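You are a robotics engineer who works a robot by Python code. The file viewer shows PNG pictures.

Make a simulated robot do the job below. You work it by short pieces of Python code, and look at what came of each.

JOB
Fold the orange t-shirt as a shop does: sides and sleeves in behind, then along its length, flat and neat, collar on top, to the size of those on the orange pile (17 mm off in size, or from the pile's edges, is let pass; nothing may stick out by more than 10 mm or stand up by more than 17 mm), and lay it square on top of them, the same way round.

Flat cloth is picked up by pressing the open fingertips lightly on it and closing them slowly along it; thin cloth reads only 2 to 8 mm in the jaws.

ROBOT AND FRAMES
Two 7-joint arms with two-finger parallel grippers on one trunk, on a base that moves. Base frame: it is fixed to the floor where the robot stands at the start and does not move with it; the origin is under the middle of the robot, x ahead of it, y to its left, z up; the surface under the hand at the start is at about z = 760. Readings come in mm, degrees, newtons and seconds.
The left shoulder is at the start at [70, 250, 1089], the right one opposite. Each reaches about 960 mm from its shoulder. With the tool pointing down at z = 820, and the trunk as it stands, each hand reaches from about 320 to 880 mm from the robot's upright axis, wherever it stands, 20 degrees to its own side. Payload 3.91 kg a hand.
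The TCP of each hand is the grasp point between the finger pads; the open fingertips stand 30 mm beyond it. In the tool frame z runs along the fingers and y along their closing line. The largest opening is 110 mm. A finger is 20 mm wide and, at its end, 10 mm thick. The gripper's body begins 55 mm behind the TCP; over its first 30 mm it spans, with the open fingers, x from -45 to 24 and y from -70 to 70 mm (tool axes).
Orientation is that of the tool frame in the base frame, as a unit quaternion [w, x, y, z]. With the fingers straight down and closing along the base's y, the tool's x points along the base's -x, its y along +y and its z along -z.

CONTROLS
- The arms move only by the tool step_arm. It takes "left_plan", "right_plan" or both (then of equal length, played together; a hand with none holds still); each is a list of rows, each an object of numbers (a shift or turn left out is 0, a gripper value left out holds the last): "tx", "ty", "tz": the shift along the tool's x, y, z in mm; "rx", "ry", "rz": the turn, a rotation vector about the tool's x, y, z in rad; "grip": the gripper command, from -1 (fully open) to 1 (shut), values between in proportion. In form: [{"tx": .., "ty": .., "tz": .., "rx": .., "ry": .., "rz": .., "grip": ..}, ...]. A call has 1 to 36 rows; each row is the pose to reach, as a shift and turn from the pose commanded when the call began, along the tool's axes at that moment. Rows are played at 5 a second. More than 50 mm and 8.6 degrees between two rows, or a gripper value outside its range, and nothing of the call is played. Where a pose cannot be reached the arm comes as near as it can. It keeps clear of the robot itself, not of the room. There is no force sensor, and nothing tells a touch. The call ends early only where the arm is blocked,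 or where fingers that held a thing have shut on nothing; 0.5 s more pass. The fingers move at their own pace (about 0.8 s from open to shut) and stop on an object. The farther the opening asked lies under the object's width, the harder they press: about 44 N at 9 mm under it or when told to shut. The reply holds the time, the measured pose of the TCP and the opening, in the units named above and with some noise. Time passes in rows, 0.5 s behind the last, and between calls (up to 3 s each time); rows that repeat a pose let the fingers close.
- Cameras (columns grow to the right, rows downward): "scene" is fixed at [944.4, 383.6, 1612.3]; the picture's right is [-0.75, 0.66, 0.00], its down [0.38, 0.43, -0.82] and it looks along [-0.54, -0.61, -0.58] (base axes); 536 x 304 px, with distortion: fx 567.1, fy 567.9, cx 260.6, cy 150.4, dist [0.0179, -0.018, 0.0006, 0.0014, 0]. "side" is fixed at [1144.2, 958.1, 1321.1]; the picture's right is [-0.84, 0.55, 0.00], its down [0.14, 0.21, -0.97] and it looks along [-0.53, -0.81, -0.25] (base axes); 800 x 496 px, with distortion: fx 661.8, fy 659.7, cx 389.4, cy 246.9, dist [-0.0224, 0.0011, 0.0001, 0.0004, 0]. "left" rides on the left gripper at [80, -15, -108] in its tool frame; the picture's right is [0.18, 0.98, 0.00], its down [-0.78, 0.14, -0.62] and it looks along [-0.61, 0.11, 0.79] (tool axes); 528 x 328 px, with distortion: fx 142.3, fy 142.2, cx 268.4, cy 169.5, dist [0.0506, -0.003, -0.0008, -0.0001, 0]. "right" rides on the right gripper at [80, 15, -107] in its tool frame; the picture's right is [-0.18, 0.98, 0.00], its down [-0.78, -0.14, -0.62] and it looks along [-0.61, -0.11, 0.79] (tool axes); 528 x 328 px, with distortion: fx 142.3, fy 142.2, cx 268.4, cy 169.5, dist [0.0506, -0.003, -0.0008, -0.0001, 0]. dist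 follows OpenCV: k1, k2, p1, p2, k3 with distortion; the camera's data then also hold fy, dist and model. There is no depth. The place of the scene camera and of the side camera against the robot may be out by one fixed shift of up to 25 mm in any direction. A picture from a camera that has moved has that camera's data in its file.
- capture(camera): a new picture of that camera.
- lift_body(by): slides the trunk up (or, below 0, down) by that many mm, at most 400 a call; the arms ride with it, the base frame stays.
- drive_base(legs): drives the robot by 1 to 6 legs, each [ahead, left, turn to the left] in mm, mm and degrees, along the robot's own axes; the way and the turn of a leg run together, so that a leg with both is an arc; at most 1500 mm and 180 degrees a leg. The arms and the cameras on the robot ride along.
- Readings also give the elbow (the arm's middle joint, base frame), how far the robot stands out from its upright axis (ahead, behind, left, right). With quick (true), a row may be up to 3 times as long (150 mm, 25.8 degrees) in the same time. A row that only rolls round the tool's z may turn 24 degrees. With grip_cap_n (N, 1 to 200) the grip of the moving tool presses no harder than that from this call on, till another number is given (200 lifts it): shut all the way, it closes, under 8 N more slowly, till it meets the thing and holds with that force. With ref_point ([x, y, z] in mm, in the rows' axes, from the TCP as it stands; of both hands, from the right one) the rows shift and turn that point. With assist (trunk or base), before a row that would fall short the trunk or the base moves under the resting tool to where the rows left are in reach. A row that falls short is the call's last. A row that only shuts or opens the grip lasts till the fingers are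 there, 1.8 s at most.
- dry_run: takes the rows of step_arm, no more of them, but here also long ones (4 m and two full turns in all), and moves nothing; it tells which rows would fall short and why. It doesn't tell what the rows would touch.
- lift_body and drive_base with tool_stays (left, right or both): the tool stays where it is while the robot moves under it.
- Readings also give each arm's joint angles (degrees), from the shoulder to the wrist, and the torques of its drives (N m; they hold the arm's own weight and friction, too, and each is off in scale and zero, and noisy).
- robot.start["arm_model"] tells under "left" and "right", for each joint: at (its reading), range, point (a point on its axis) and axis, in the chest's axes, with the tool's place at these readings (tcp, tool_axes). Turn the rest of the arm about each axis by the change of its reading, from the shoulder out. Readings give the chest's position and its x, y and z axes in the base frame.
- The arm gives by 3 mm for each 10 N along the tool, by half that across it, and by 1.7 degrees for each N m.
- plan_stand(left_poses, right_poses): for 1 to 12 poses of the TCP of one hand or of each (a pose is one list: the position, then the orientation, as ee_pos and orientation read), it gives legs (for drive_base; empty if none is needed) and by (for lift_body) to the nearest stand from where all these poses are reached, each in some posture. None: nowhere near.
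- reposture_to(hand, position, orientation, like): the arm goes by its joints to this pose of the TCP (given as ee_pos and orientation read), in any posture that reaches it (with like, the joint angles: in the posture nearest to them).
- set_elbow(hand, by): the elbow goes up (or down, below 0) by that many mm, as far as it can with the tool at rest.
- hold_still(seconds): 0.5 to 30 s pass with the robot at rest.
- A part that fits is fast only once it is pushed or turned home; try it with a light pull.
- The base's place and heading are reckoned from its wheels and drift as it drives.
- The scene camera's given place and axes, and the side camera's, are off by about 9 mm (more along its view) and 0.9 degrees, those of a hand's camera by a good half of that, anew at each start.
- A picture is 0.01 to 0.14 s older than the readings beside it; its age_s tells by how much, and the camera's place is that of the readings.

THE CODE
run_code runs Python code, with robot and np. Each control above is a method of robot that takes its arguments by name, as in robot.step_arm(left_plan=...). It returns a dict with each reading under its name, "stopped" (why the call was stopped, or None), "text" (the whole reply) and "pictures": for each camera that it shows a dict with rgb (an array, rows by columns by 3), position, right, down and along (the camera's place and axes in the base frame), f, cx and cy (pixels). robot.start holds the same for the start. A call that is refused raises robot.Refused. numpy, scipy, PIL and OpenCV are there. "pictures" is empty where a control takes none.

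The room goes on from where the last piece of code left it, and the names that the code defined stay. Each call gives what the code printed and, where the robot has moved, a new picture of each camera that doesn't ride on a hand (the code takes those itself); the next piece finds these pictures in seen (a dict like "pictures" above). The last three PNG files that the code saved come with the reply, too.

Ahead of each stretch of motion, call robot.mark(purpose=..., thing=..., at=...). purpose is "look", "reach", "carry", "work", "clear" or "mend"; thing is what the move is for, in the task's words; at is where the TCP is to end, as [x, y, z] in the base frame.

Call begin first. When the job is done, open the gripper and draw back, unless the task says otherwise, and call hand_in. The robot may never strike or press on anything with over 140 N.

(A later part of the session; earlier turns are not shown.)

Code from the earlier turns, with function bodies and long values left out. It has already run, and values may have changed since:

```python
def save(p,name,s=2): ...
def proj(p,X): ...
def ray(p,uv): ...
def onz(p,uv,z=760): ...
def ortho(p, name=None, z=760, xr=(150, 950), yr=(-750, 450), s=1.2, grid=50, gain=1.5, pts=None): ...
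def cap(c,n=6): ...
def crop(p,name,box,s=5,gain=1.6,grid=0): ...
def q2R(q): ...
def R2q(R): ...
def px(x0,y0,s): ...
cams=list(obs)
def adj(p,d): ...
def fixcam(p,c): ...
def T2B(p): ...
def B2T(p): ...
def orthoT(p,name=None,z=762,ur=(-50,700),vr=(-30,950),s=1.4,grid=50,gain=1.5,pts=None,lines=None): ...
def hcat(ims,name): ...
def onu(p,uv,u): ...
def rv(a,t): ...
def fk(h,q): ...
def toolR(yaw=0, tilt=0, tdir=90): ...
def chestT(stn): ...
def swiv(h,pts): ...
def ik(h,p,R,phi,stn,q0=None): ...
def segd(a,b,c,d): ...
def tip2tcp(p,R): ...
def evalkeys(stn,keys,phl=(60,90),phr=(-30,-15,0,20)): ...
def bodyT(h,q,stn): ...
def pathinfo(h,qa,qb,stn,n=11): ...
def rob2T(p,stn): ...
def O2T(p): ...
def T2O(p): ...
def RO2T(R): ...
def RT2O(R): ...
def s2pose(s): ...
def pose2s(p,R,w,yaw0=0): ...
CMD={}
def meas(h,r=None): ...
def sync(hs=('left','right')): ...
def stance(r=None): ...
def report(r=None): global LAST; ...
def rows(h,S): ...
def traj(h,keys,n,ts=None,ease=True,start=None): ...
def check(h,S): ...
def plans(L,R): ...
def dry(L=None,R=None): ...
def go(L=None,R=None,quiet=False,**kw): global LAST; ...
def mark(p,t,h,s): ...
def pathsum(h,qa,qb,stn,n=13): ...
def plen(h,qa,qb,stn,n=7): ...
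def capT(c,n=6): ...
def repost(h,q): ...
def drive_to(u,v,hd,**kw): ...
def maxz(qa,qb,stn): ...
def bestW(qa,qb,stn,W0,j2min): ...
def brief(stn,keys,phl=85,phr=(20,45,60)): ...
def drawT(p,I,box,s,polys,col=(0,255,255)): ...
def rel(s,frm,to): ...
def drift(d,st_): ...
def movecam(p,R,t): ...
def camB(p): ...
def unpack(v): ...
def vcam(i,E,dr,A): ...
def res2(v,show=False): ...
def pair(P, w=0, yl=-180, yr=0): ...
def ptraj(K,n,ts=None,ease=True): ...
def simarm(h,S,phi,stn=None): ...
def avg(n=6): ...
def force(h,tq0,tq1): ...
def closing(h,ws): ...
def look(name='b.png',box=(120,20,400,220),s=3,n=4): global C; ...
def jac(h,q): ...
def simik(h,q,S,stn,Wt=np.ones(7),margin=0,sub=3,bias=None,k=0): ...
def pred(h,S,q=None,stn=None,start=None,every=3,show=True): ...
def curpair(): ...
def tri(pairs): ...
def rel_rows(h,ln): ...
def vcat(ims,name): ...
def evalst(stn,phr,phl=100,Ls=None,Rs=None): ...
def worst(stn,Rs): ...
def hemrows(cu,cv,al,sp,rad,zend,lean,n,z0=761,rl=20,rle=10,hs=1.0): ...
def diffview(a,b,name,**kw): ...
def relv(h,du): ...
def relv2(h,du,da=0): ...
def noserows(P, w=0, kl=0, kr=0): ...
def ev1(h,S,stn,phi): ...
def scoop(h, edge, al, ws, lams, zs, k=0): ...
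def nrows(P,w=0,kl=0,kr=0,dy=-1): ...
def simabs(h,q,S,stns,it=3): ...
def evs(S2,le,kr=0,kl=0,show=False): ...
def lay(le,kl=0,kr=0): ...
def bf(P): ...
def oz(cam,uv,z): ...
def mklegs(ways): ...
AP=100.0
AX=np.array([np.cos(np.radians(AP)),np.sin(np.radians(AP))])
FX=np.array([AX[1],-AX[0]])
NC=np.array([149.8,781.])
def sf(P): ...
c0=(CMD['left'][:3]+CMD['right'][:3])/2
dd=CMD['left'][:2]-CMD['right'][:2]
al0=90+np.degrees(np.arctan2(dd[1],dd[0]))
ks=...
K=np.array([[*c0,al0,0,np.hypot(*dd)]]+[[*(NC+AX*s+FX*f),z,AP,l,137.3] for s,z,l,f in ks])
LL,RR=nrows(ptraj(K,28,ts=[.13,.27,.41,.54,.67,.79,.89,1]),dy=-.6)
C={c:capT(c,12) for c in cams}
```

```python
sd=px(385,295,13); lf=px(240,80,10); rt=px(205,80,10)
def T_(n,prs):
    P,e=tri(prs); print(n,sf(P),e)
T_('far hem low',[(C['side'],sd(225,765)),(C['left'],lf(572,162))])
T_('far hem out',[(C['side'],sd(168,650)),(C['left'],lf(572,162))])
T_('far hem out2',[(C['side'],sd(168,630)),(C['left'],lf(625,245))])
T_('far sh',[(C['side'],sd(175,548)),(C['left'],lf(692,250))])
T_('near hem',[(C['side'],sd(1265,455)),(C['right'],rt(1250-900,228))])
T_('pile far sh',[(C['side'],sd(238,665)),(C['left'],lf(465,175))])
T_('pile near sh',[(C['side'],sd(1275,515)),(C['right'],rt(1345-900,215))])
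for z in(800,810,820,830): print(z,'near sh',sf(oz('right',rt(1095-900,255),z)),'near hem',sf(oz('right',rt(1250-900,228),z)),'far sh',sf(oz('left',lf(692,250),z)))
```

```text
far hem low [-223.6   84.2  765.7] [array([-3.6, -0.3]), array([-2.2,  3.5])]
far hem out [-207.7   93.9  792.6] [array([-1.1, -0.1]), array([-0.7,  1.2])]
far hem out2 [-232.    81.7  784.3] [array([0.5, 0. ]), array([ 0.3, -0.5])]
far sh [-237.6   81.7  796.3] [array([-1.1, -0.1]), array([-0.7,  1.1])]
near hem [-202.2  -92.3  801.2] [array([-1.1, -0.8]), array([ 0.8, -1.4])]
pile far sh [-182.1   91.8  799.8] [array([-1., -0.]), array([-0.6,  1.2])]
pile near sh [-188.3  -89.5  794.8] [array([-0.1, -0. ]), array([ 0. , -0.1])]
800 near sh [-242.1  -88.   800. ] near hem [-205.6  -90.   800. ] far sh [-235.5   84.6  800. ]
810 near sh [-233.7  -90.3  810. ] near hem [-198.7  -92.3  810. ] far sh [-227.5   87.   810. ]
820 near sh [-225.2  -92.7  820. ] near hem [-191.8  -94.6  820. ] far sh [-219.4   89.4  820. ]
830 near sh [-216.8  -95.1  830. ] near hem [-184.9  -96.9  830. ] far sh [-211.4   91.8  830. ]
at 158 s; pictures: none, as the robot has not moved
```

```python
go(LL[15:],RR[15:])
look('b.png',box=(150,20,450,230),s=3,n=10)
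crop(C['side'],'a.png',(380,280,560,410),8,gain=2.4)
hcat([orthoT(C[c],None,z=810,ur=(30,310),vr=(520,830),s=2.8,grid=20,gain=1.8) for c in('left','right')],'c.png')
```

```text
t 161.1 stopped None stance [-342.2  906.2  -28.8 1315.5]
left tip [ 222.7  765.8  820.2 -170.5    7.4  -41.4    5.8] cmd [ 222.4  764.4  820.  -170.6    7.3  -41.4    0. ] 
   q [  60.7   49.3 -104.   102.1   35.9  -20.9  -58.6] elb [ 188.1 1228.3 1176.9] phi 100 tq [14.4  6.1  5.7  4.5 -0.5  0.1 -0. ]
right tip [ 87.4 741.2 819.5   9.5   7.3 -41.3   6.4] cmd [ 87.2 740.5 820.    9.4   7.3 -41.4   0. ] 
   q [  63.   -10.7 -115.3   80.5   46.5 -105.9   64.7] elb [ -58.3  566.5 1131. ] phi 88 tq [21.3 -8.   5.3  3.9  0.4 -0.7 -0. ]
at 161 s; pictures: scene, side, b.png, a.png, c.png
```

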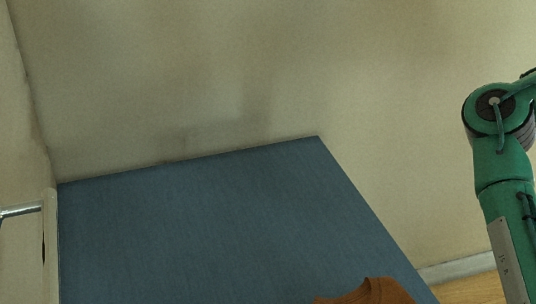

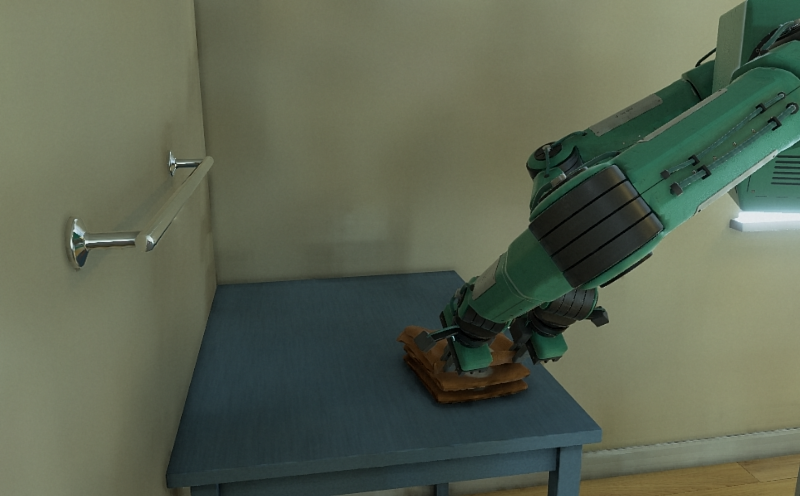

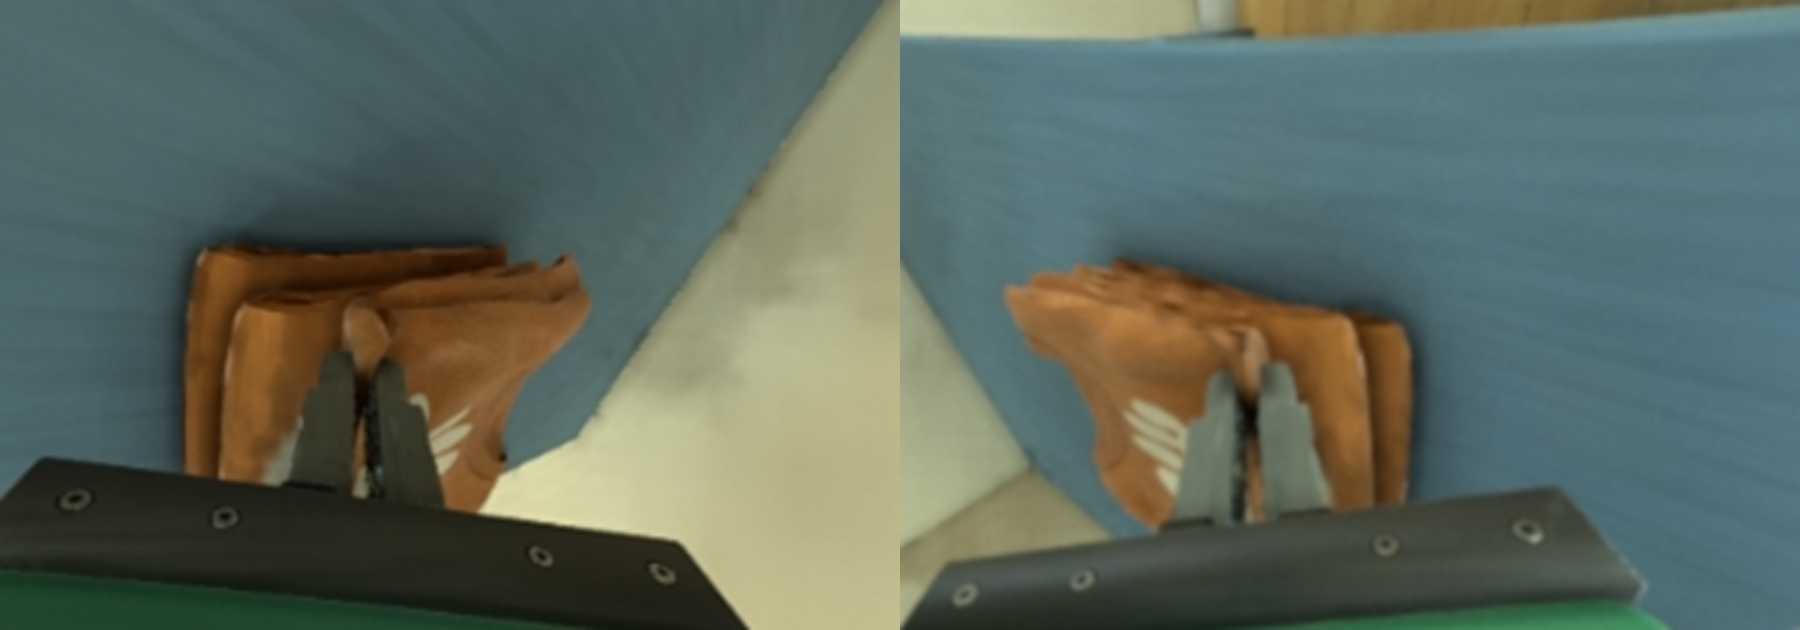

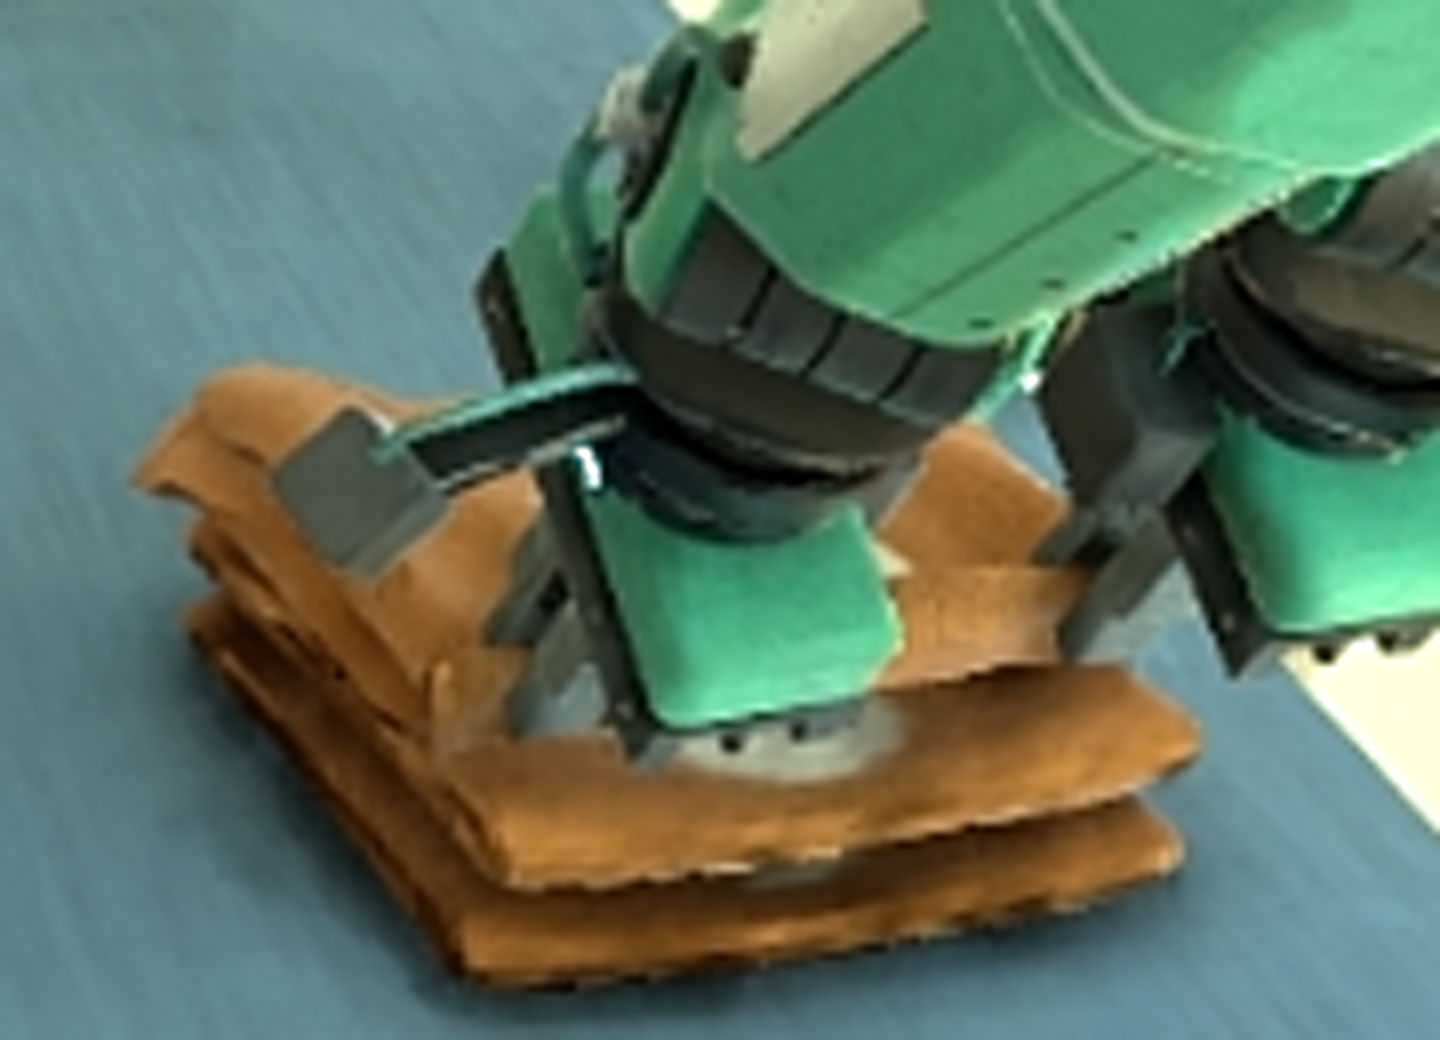

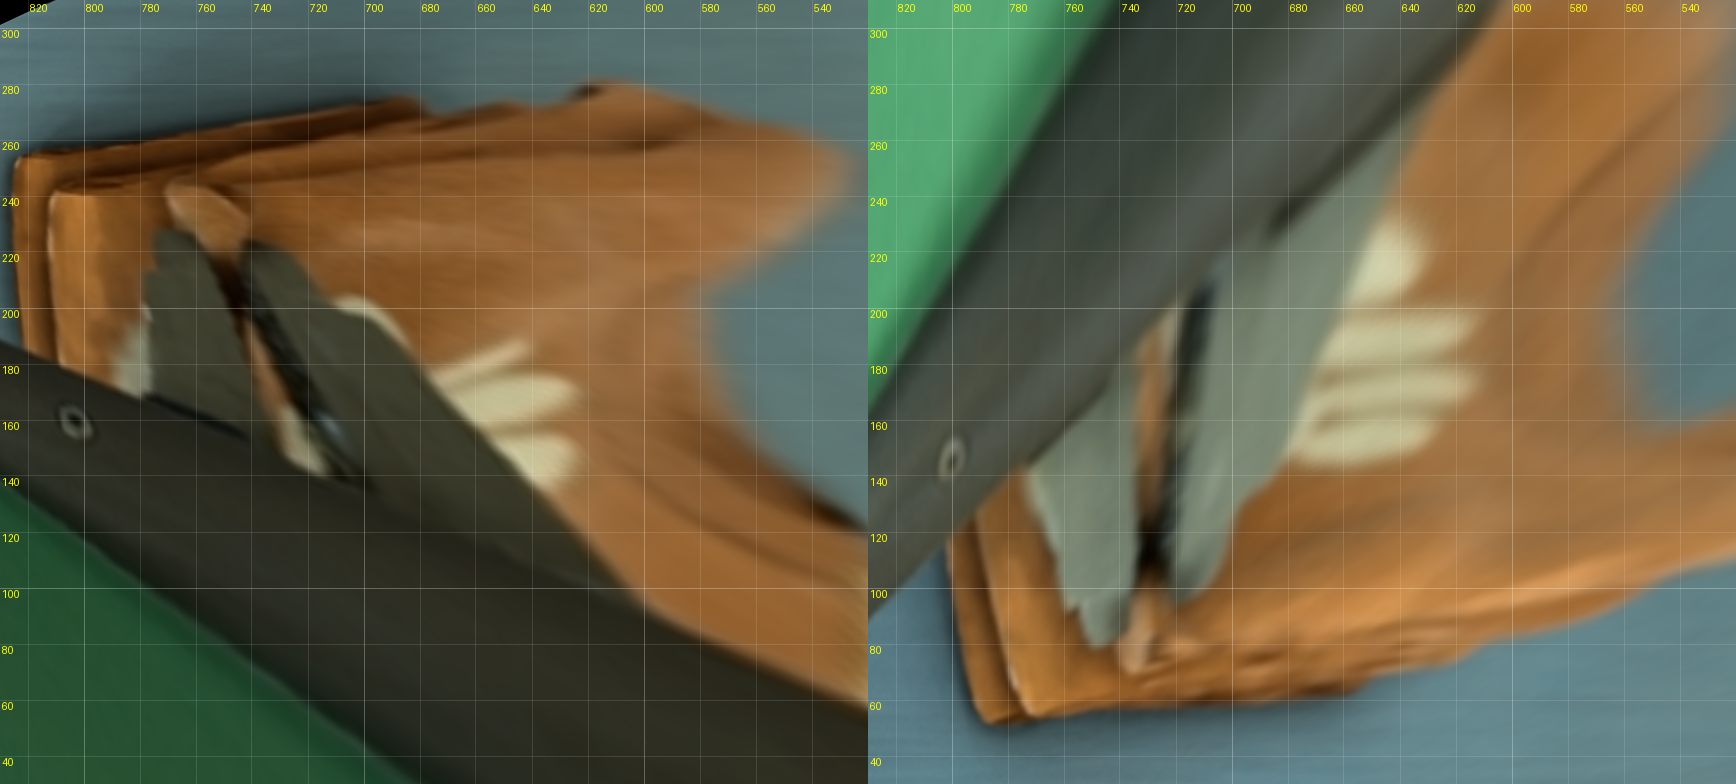

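```python
C={c:capT(c,12) for c in cams}
vc=[crop(C['left'],None,(205,90,360,190),9,gain=2.0),crop(C['right'],None,(175,90,330,190),9,gain=2.0)]
vc[0].save('b.png'); vc[1].save('a.png')
crop(C['scene'],'c.png',(305,265,425,304),12,gain=2.6)
```

```text
at 161 s; pictures: b.png, a.png, c.png
```

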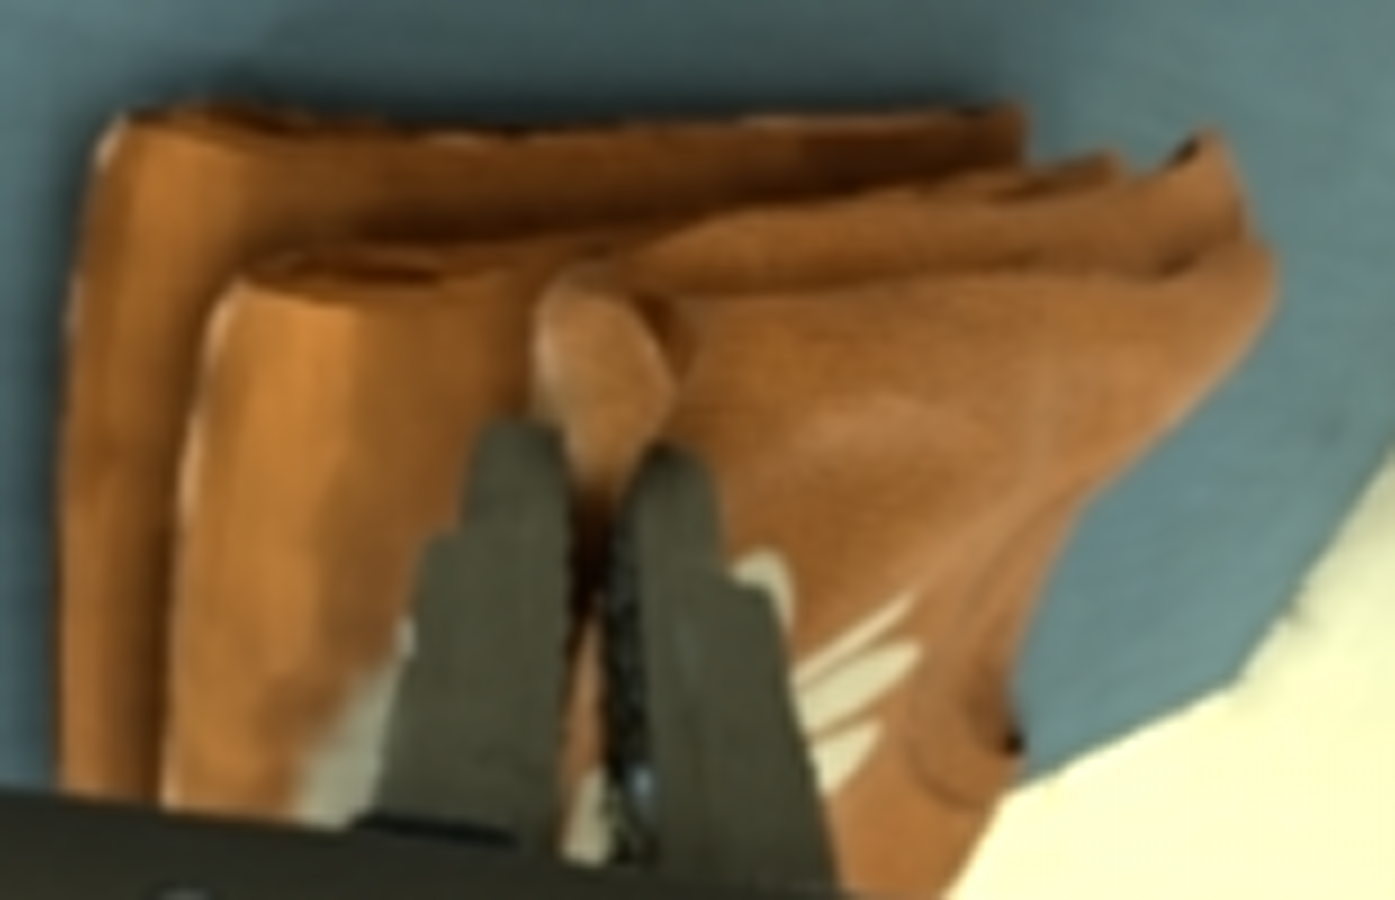

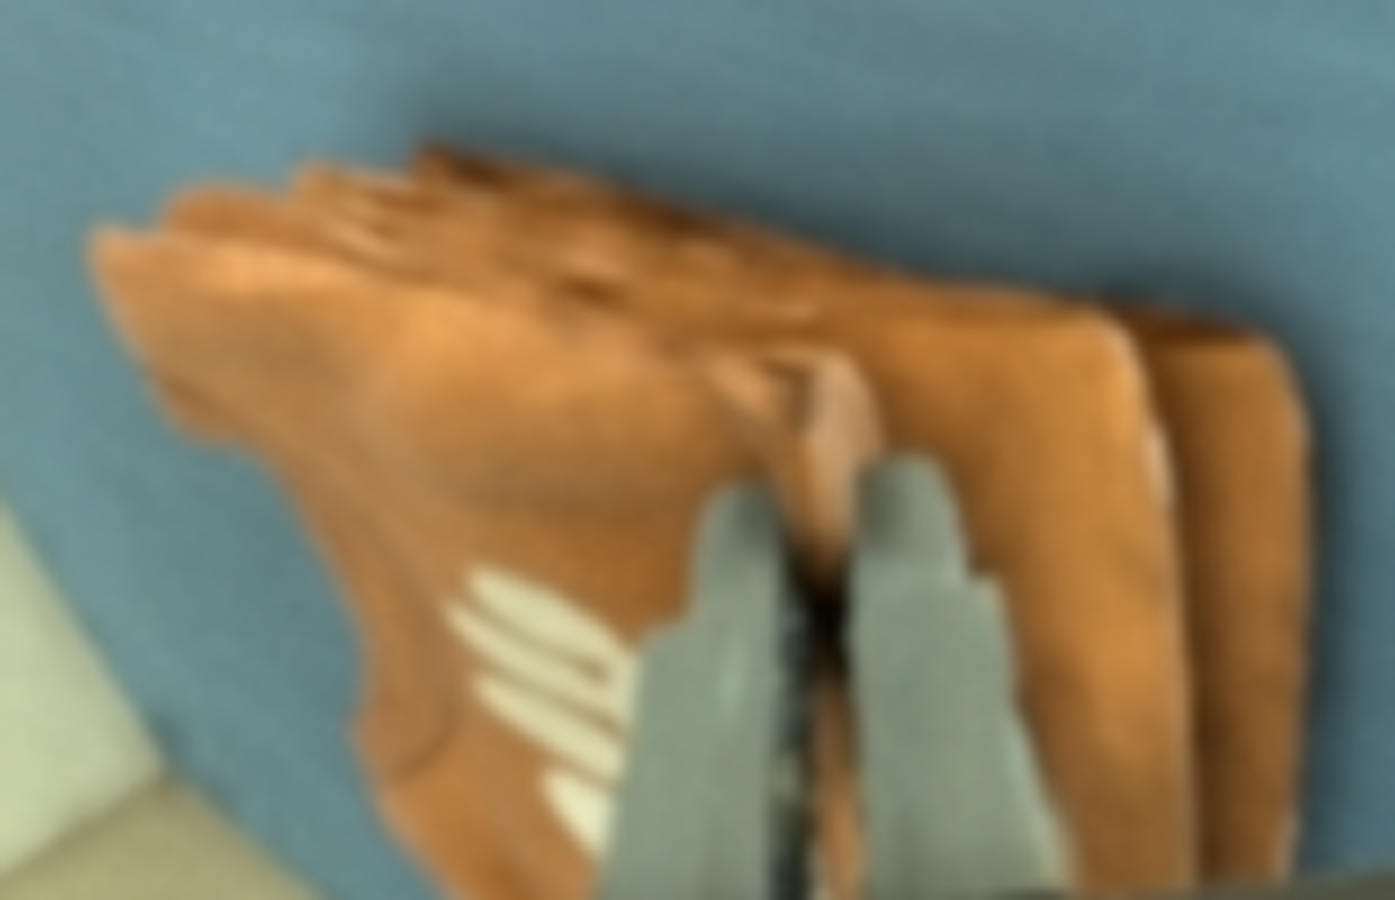

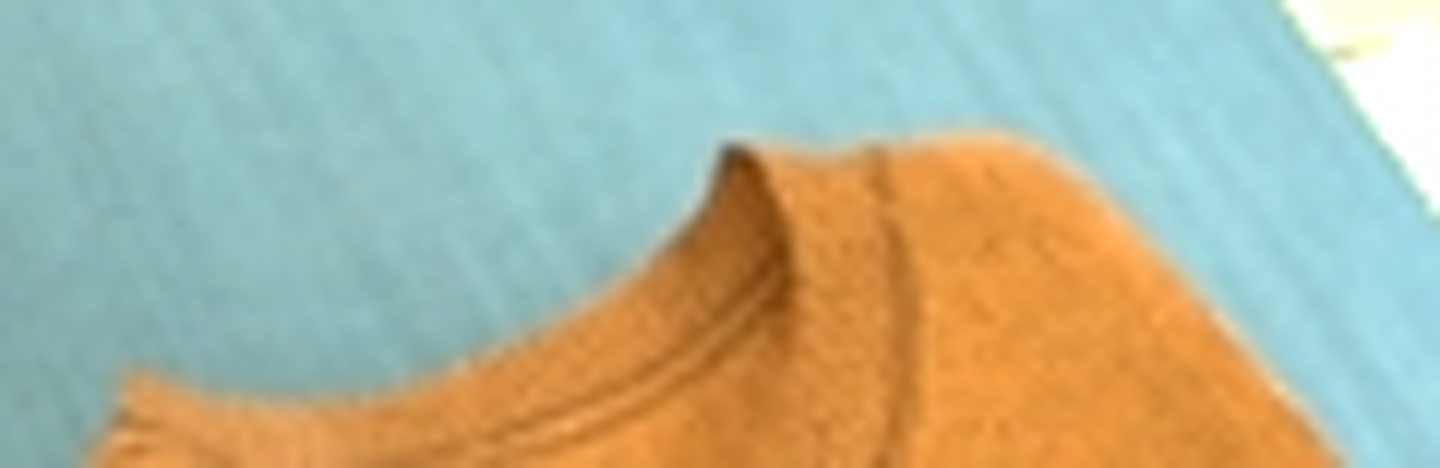

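```python
sd=px(380,280,8); lf=px(205,90,9); rt=px(175,90,9); sc=px(305,265,12)
T_('far hem',[(C['side'],sd(135,480)),(C['left'],lf(1210,135))])
T_('far sh',[(C['side'],sd(195,392)),(C['left'],lf(1268,250))])
T_('pile far sh',[(C['side'],sd(188,538)),(C['left'],lf(1030,172))])
T_('pile far nose',[(C['side'],sd(505,870)),(C['left'],lf(238,282))])
T_('pile near nose',[(C['side'],sd(1197,735)),(C['right'],rt(1115,318))])
T_('my far nose',[(C['side'],sd(437,665)),(C['left'],lf(630,330))])
T_('near tip',[(C['scene'],sc(730,145)),(C['left'],lf(1018,742))])
T_('near tip',[(C['scene'],sc(730,145)),(C['right'],rt(190,428))])
T_('near sh',[(C['scene'],sc(1010,135)),(C['right'],rt(95,235))])
T_('far tip',[(C['scene'],sc(128,370)),(C['right'],rt(358,730))])
T_('mid finger',[(C['left'],lf(918,648)),(C['right'],rt(447,603))])
T_('neck seam',[(C['left'],lf(905,735)),(C['right'],rt(440,660))])
for z in (815,825,835): print(z,'tips',sf(oz('scene',sc(730,145),z)),sf(oz('scene',sc(128,370),z)),'sh',sf(oz('scene',sc(1010,135),z)))
print(sf(meas('left')),sf(meas('right')))
```

```text
far hem [-192.2   99.4  809. ] [array([-0.1,  0.6]), array([0.6, 0.3])]
far sh [-192.9   84.   828.9] [array([-0.5,  1. ]), array([0.8, 1. ])]
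pile far sh [-164.3   92.5  798. ] [array([1.6, 3.2]), array([ 4.6, -0.4])]
pile far nose [  2.9  87.2 793.1] [array([-0.7,  0.2]), array([-0.1,  1.2])]
pile near nose [ -3.2 -88.2 792.9] [array([-0.3, -0.3]), array([ 0.7, -0.5])]
my far nose [-11.3  97.5 837.1] [array([-0.9,  0.1]), array([-0.6,  1.7])]
near tip [-228.4  -58.9  814.8] [array([-0.8,  0.1]), array([-0.2,  0.5])]
near tip [-218.2  -51.   826.3] [array([-0.4,  1. ]), array([-1.1, -0.4])]
near sh [-201.7  -92.3  827.1] [array([ 0.2, -0.4]), array([0.5, 0.2])]
far tip [-232.8   46.2  818.7] [array([ 0.2, -0.9]), array([0.6, 0.1])]
mid finger [-166.9   -9.9  807.4] [array([1.1, 0.4]), array([ 1.1, -0.4])]
neck seam [-142.   -14.   823.8] [array([1.3, 0.6]), array([ 1.4, -0.5])]
815 tips [-227.7  -60.1  815. ] [-233.9   45.6  815. ] sh [-209.1  -99.5  815. ]
825 tips [-220.8  -53.9  825. ] [-226.9   50.6  825. ] sh [-202.5  -92.8  825. ]
835 tips [-213.9  -47.6  835. ] [-220.    55.5  835. ] sh [-195.8  -86.   835. ]
[-27.6  69.1 820.2] [-28.3 -68.4 819.5]
at 161 s; pictures: none, as the robot has not moved
```

```python
def prow(s,f,z,l,sp=137.3): return [*(NC+AX*s+FX*f),z,AP,l,sp]
K=np.array([prow(-29,0,820,-42),prow(-17,-2,818,-42),prow(-15,-2,821,-42),prow(4,-2,822,-38),prow(26,-2,830,-32),prow(22,-2,865,-24),prow(-30,-2,895,-12),prow(-85,0,900,-3)])
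ts=np.array([4,7,10,13,16,20,24])/24
P=ptraj(K,24,ts=ts,ease=False); w=np.interp(np.arange(1,25),[0,4,5,7,13,24],[0,0,9,22,26,26])
L7,R7=nrows(P,w=w,dy=-.6)
d=robot.dry_run(**plans(L7,R7))['text']; print(d,[check(h,S) for h,S in(('left',L7),('right',R7))]); pred('right',R7,every=4)
if d.startswith('every'):
    mark('clear','orange t-shirt','right',R7[-1])
    go(L7,R7)
    look('b.png',box=(130,40,410,230),s=3,n=10)
    crop(C['side'],'a.png',(380,280,560,410),8,gain=2.4)
    hcat([orthoT(C[c],None,z=820,ur=(30,310),vr=(520,830),s=2.8,grid=20,gain=1.8) for c in('left','right')],'c.png')
```

```text
every row is in reach [(np.float64(19.5), np.float64(3.1)), (np.float64(19.5), np.float64(3.1))]
r 0 [ 86. 744. 819.   9.   7. -41.] [  63.  -11. -115.   80.   47. -106.   65.] phi 87 elb [ -55.  572. 1131.] gv 698
r 4 [ 83. 753. 819.   9.   7. -41.] [  62.  -12. -115.   80.   47. -107.   65.] phi 87 elb [ -54.  579. 1129.] gv 707
r 8 [ 81. 765. 822.   9.   7. -39.] [  62.  -12. -114.   80.   48. -106.   65.] phi 85 elb [ -54.  580. 1129.] gv 717
r 12 [ 76. 794. 830.   9.   6. -32.] [  62.  -11. -110.   83.   50. -104.   65.] phi 81 elb [ -56.  576. 1127.] gv 742
r 16 [ 78. 784. 874.   9.   4. -21.] [  65.   -4. -102.   93.   55. -100.   63.] phi 79 elb [ -63.  522. 1144.] gv 725
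r 20 [ 88. 726. 897.   9.   2.  -9.] [ 66.   8. -95.  98.  60. -93.  54.] phi 78 elb [ -99.  444. 1157.] gv 664
r 23 [ 97. 685. 900.   9.   1.  -3.] [ 66.  15. -92.  98.  64. -88.  46.] phi 78 elb [-127.  406. 1160.] gv 620
right min elbow v 406 min hand v 620 limit margins [104.  11.  32.  45. 100.   8. 107.] end phi 78
t 167.1 stopped None stance [-342.2  906.2  -28.8 1315.9]
left tip [ 233.2  710.6  900.  -170.6    0.4   -3.    25.2] cmd [ 232.2  709.2  900.  -170.6    0.5   -3.    26. ] 
   q [  86.3   26.8 -114.2   91.3   84.7  -61.3  -74.9] elb [ 237.4 1057.  1284.1] phi 107 tq [18.5  0.8  6.3  1.7 -0.3 -0.1 -0.1]
right tip [ 98.3 686.4 899.5   9.8   0.4  -3.1  25.5] cmd [ 97.  685.4 900.    9.4   0.5  -3.   26. ] 
   q [ 66.4  14.9 -92.1  98.3  63.9 -87.7  46.2] elb [-130.1  405.7 1159. ] phi 79 tq [26.4 -1.8  7.3  4.9  0.5 -0.1  0.1]
at 167 s; pictures: scene, side, b.png, a.png, c.png
```

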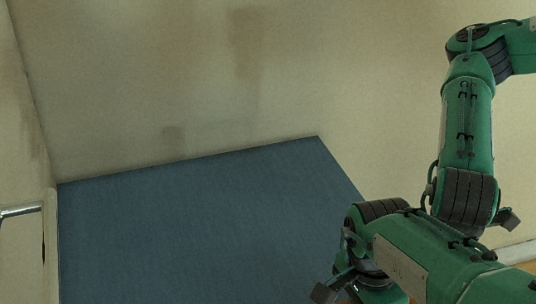

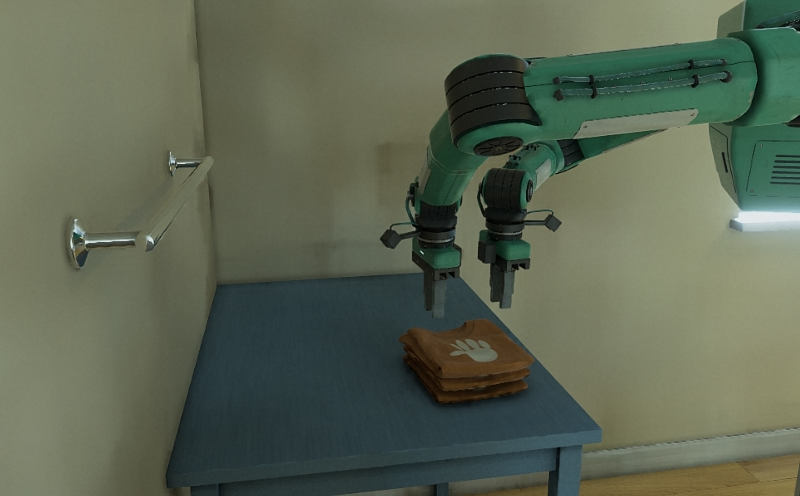

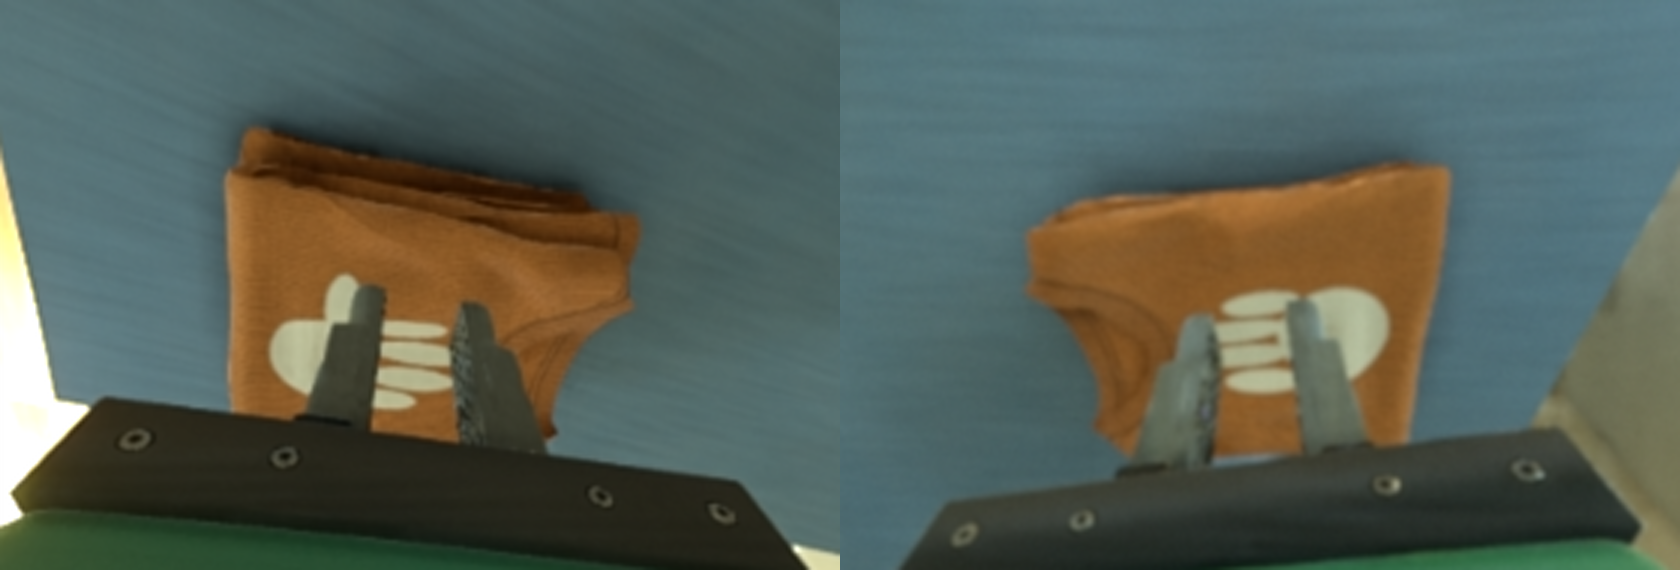

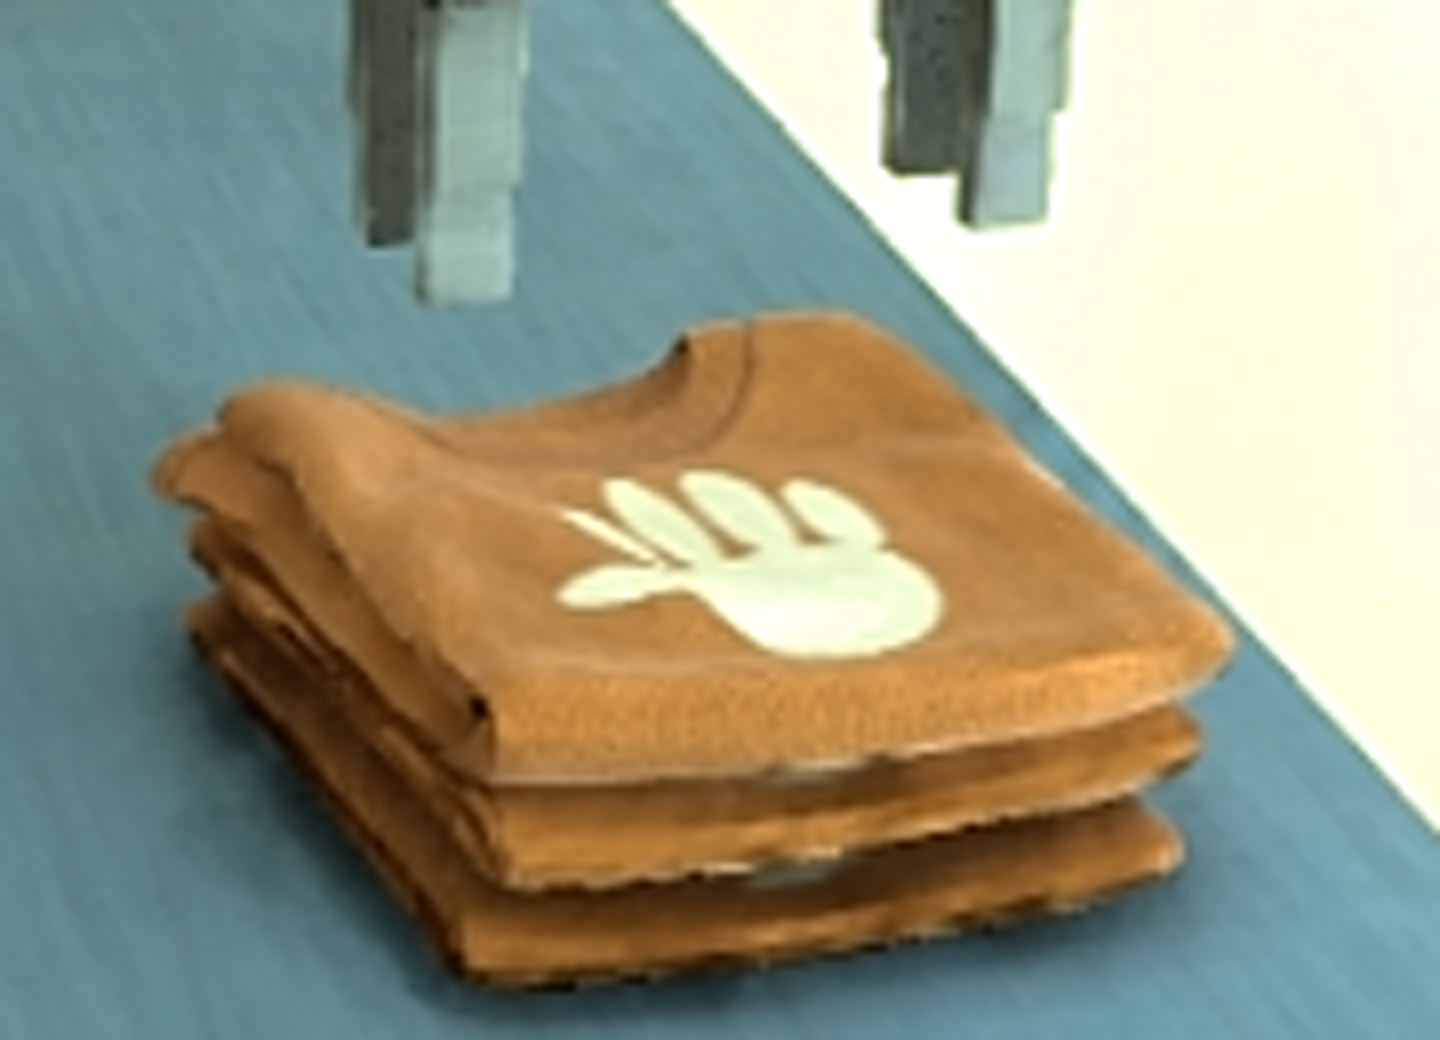

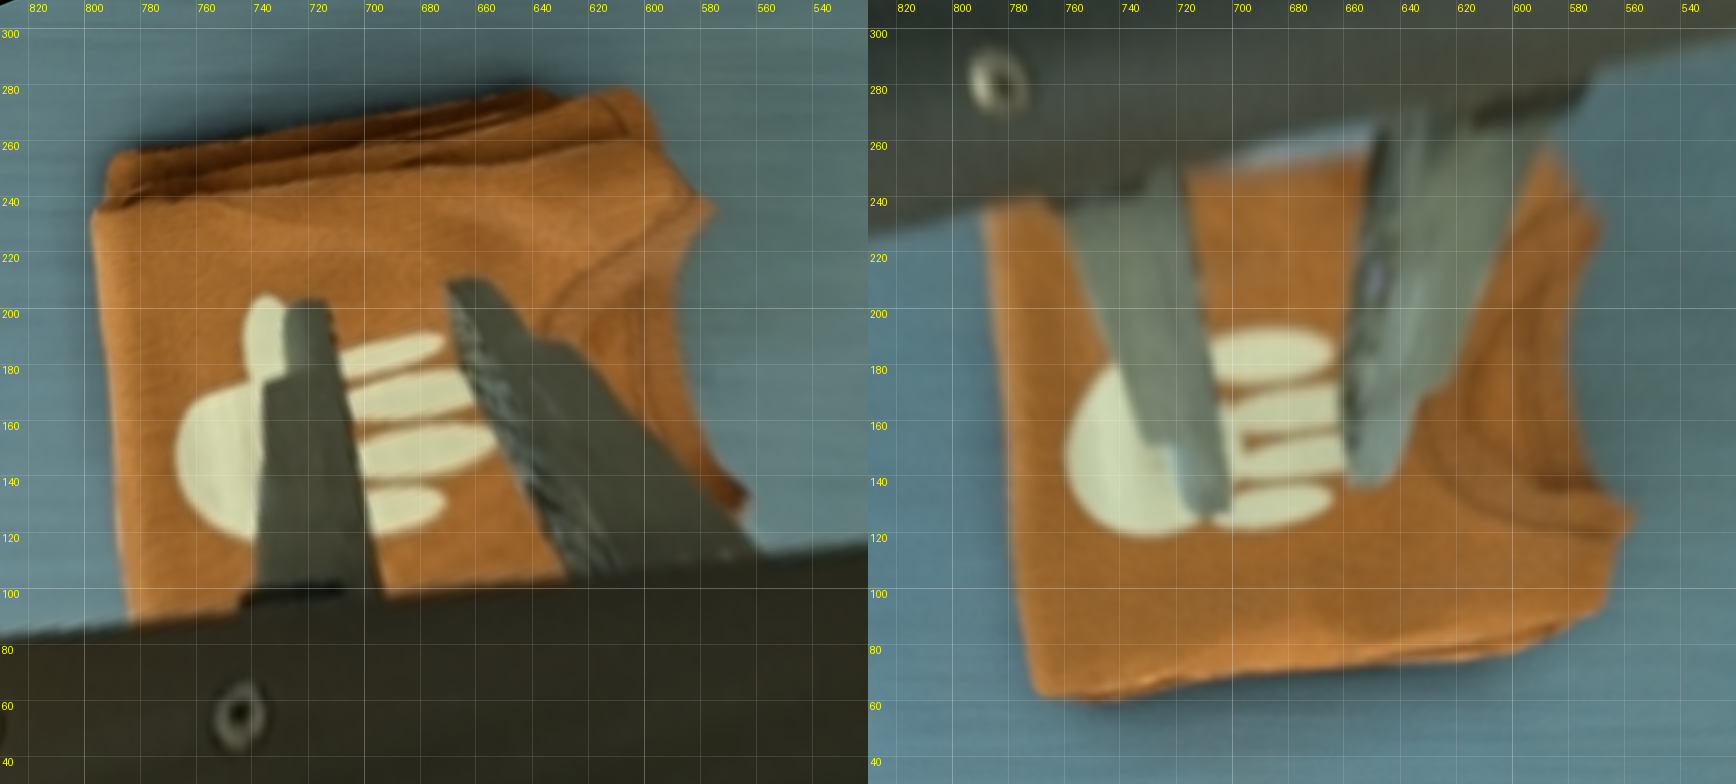

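```python
C={c:capT(c,14) for c in cams}
crop(C['left'],'b.png',(195,70,355,195),9,gain=2.0); crop(C['right'],'a.png',(180,80,345,200),9,gain=2.0)
crop(C['side'],'c.png',(392,310,542,410),10,gain=2.6)
```

```text
at 167 s; pictures: b.png, a.png, c.png
```

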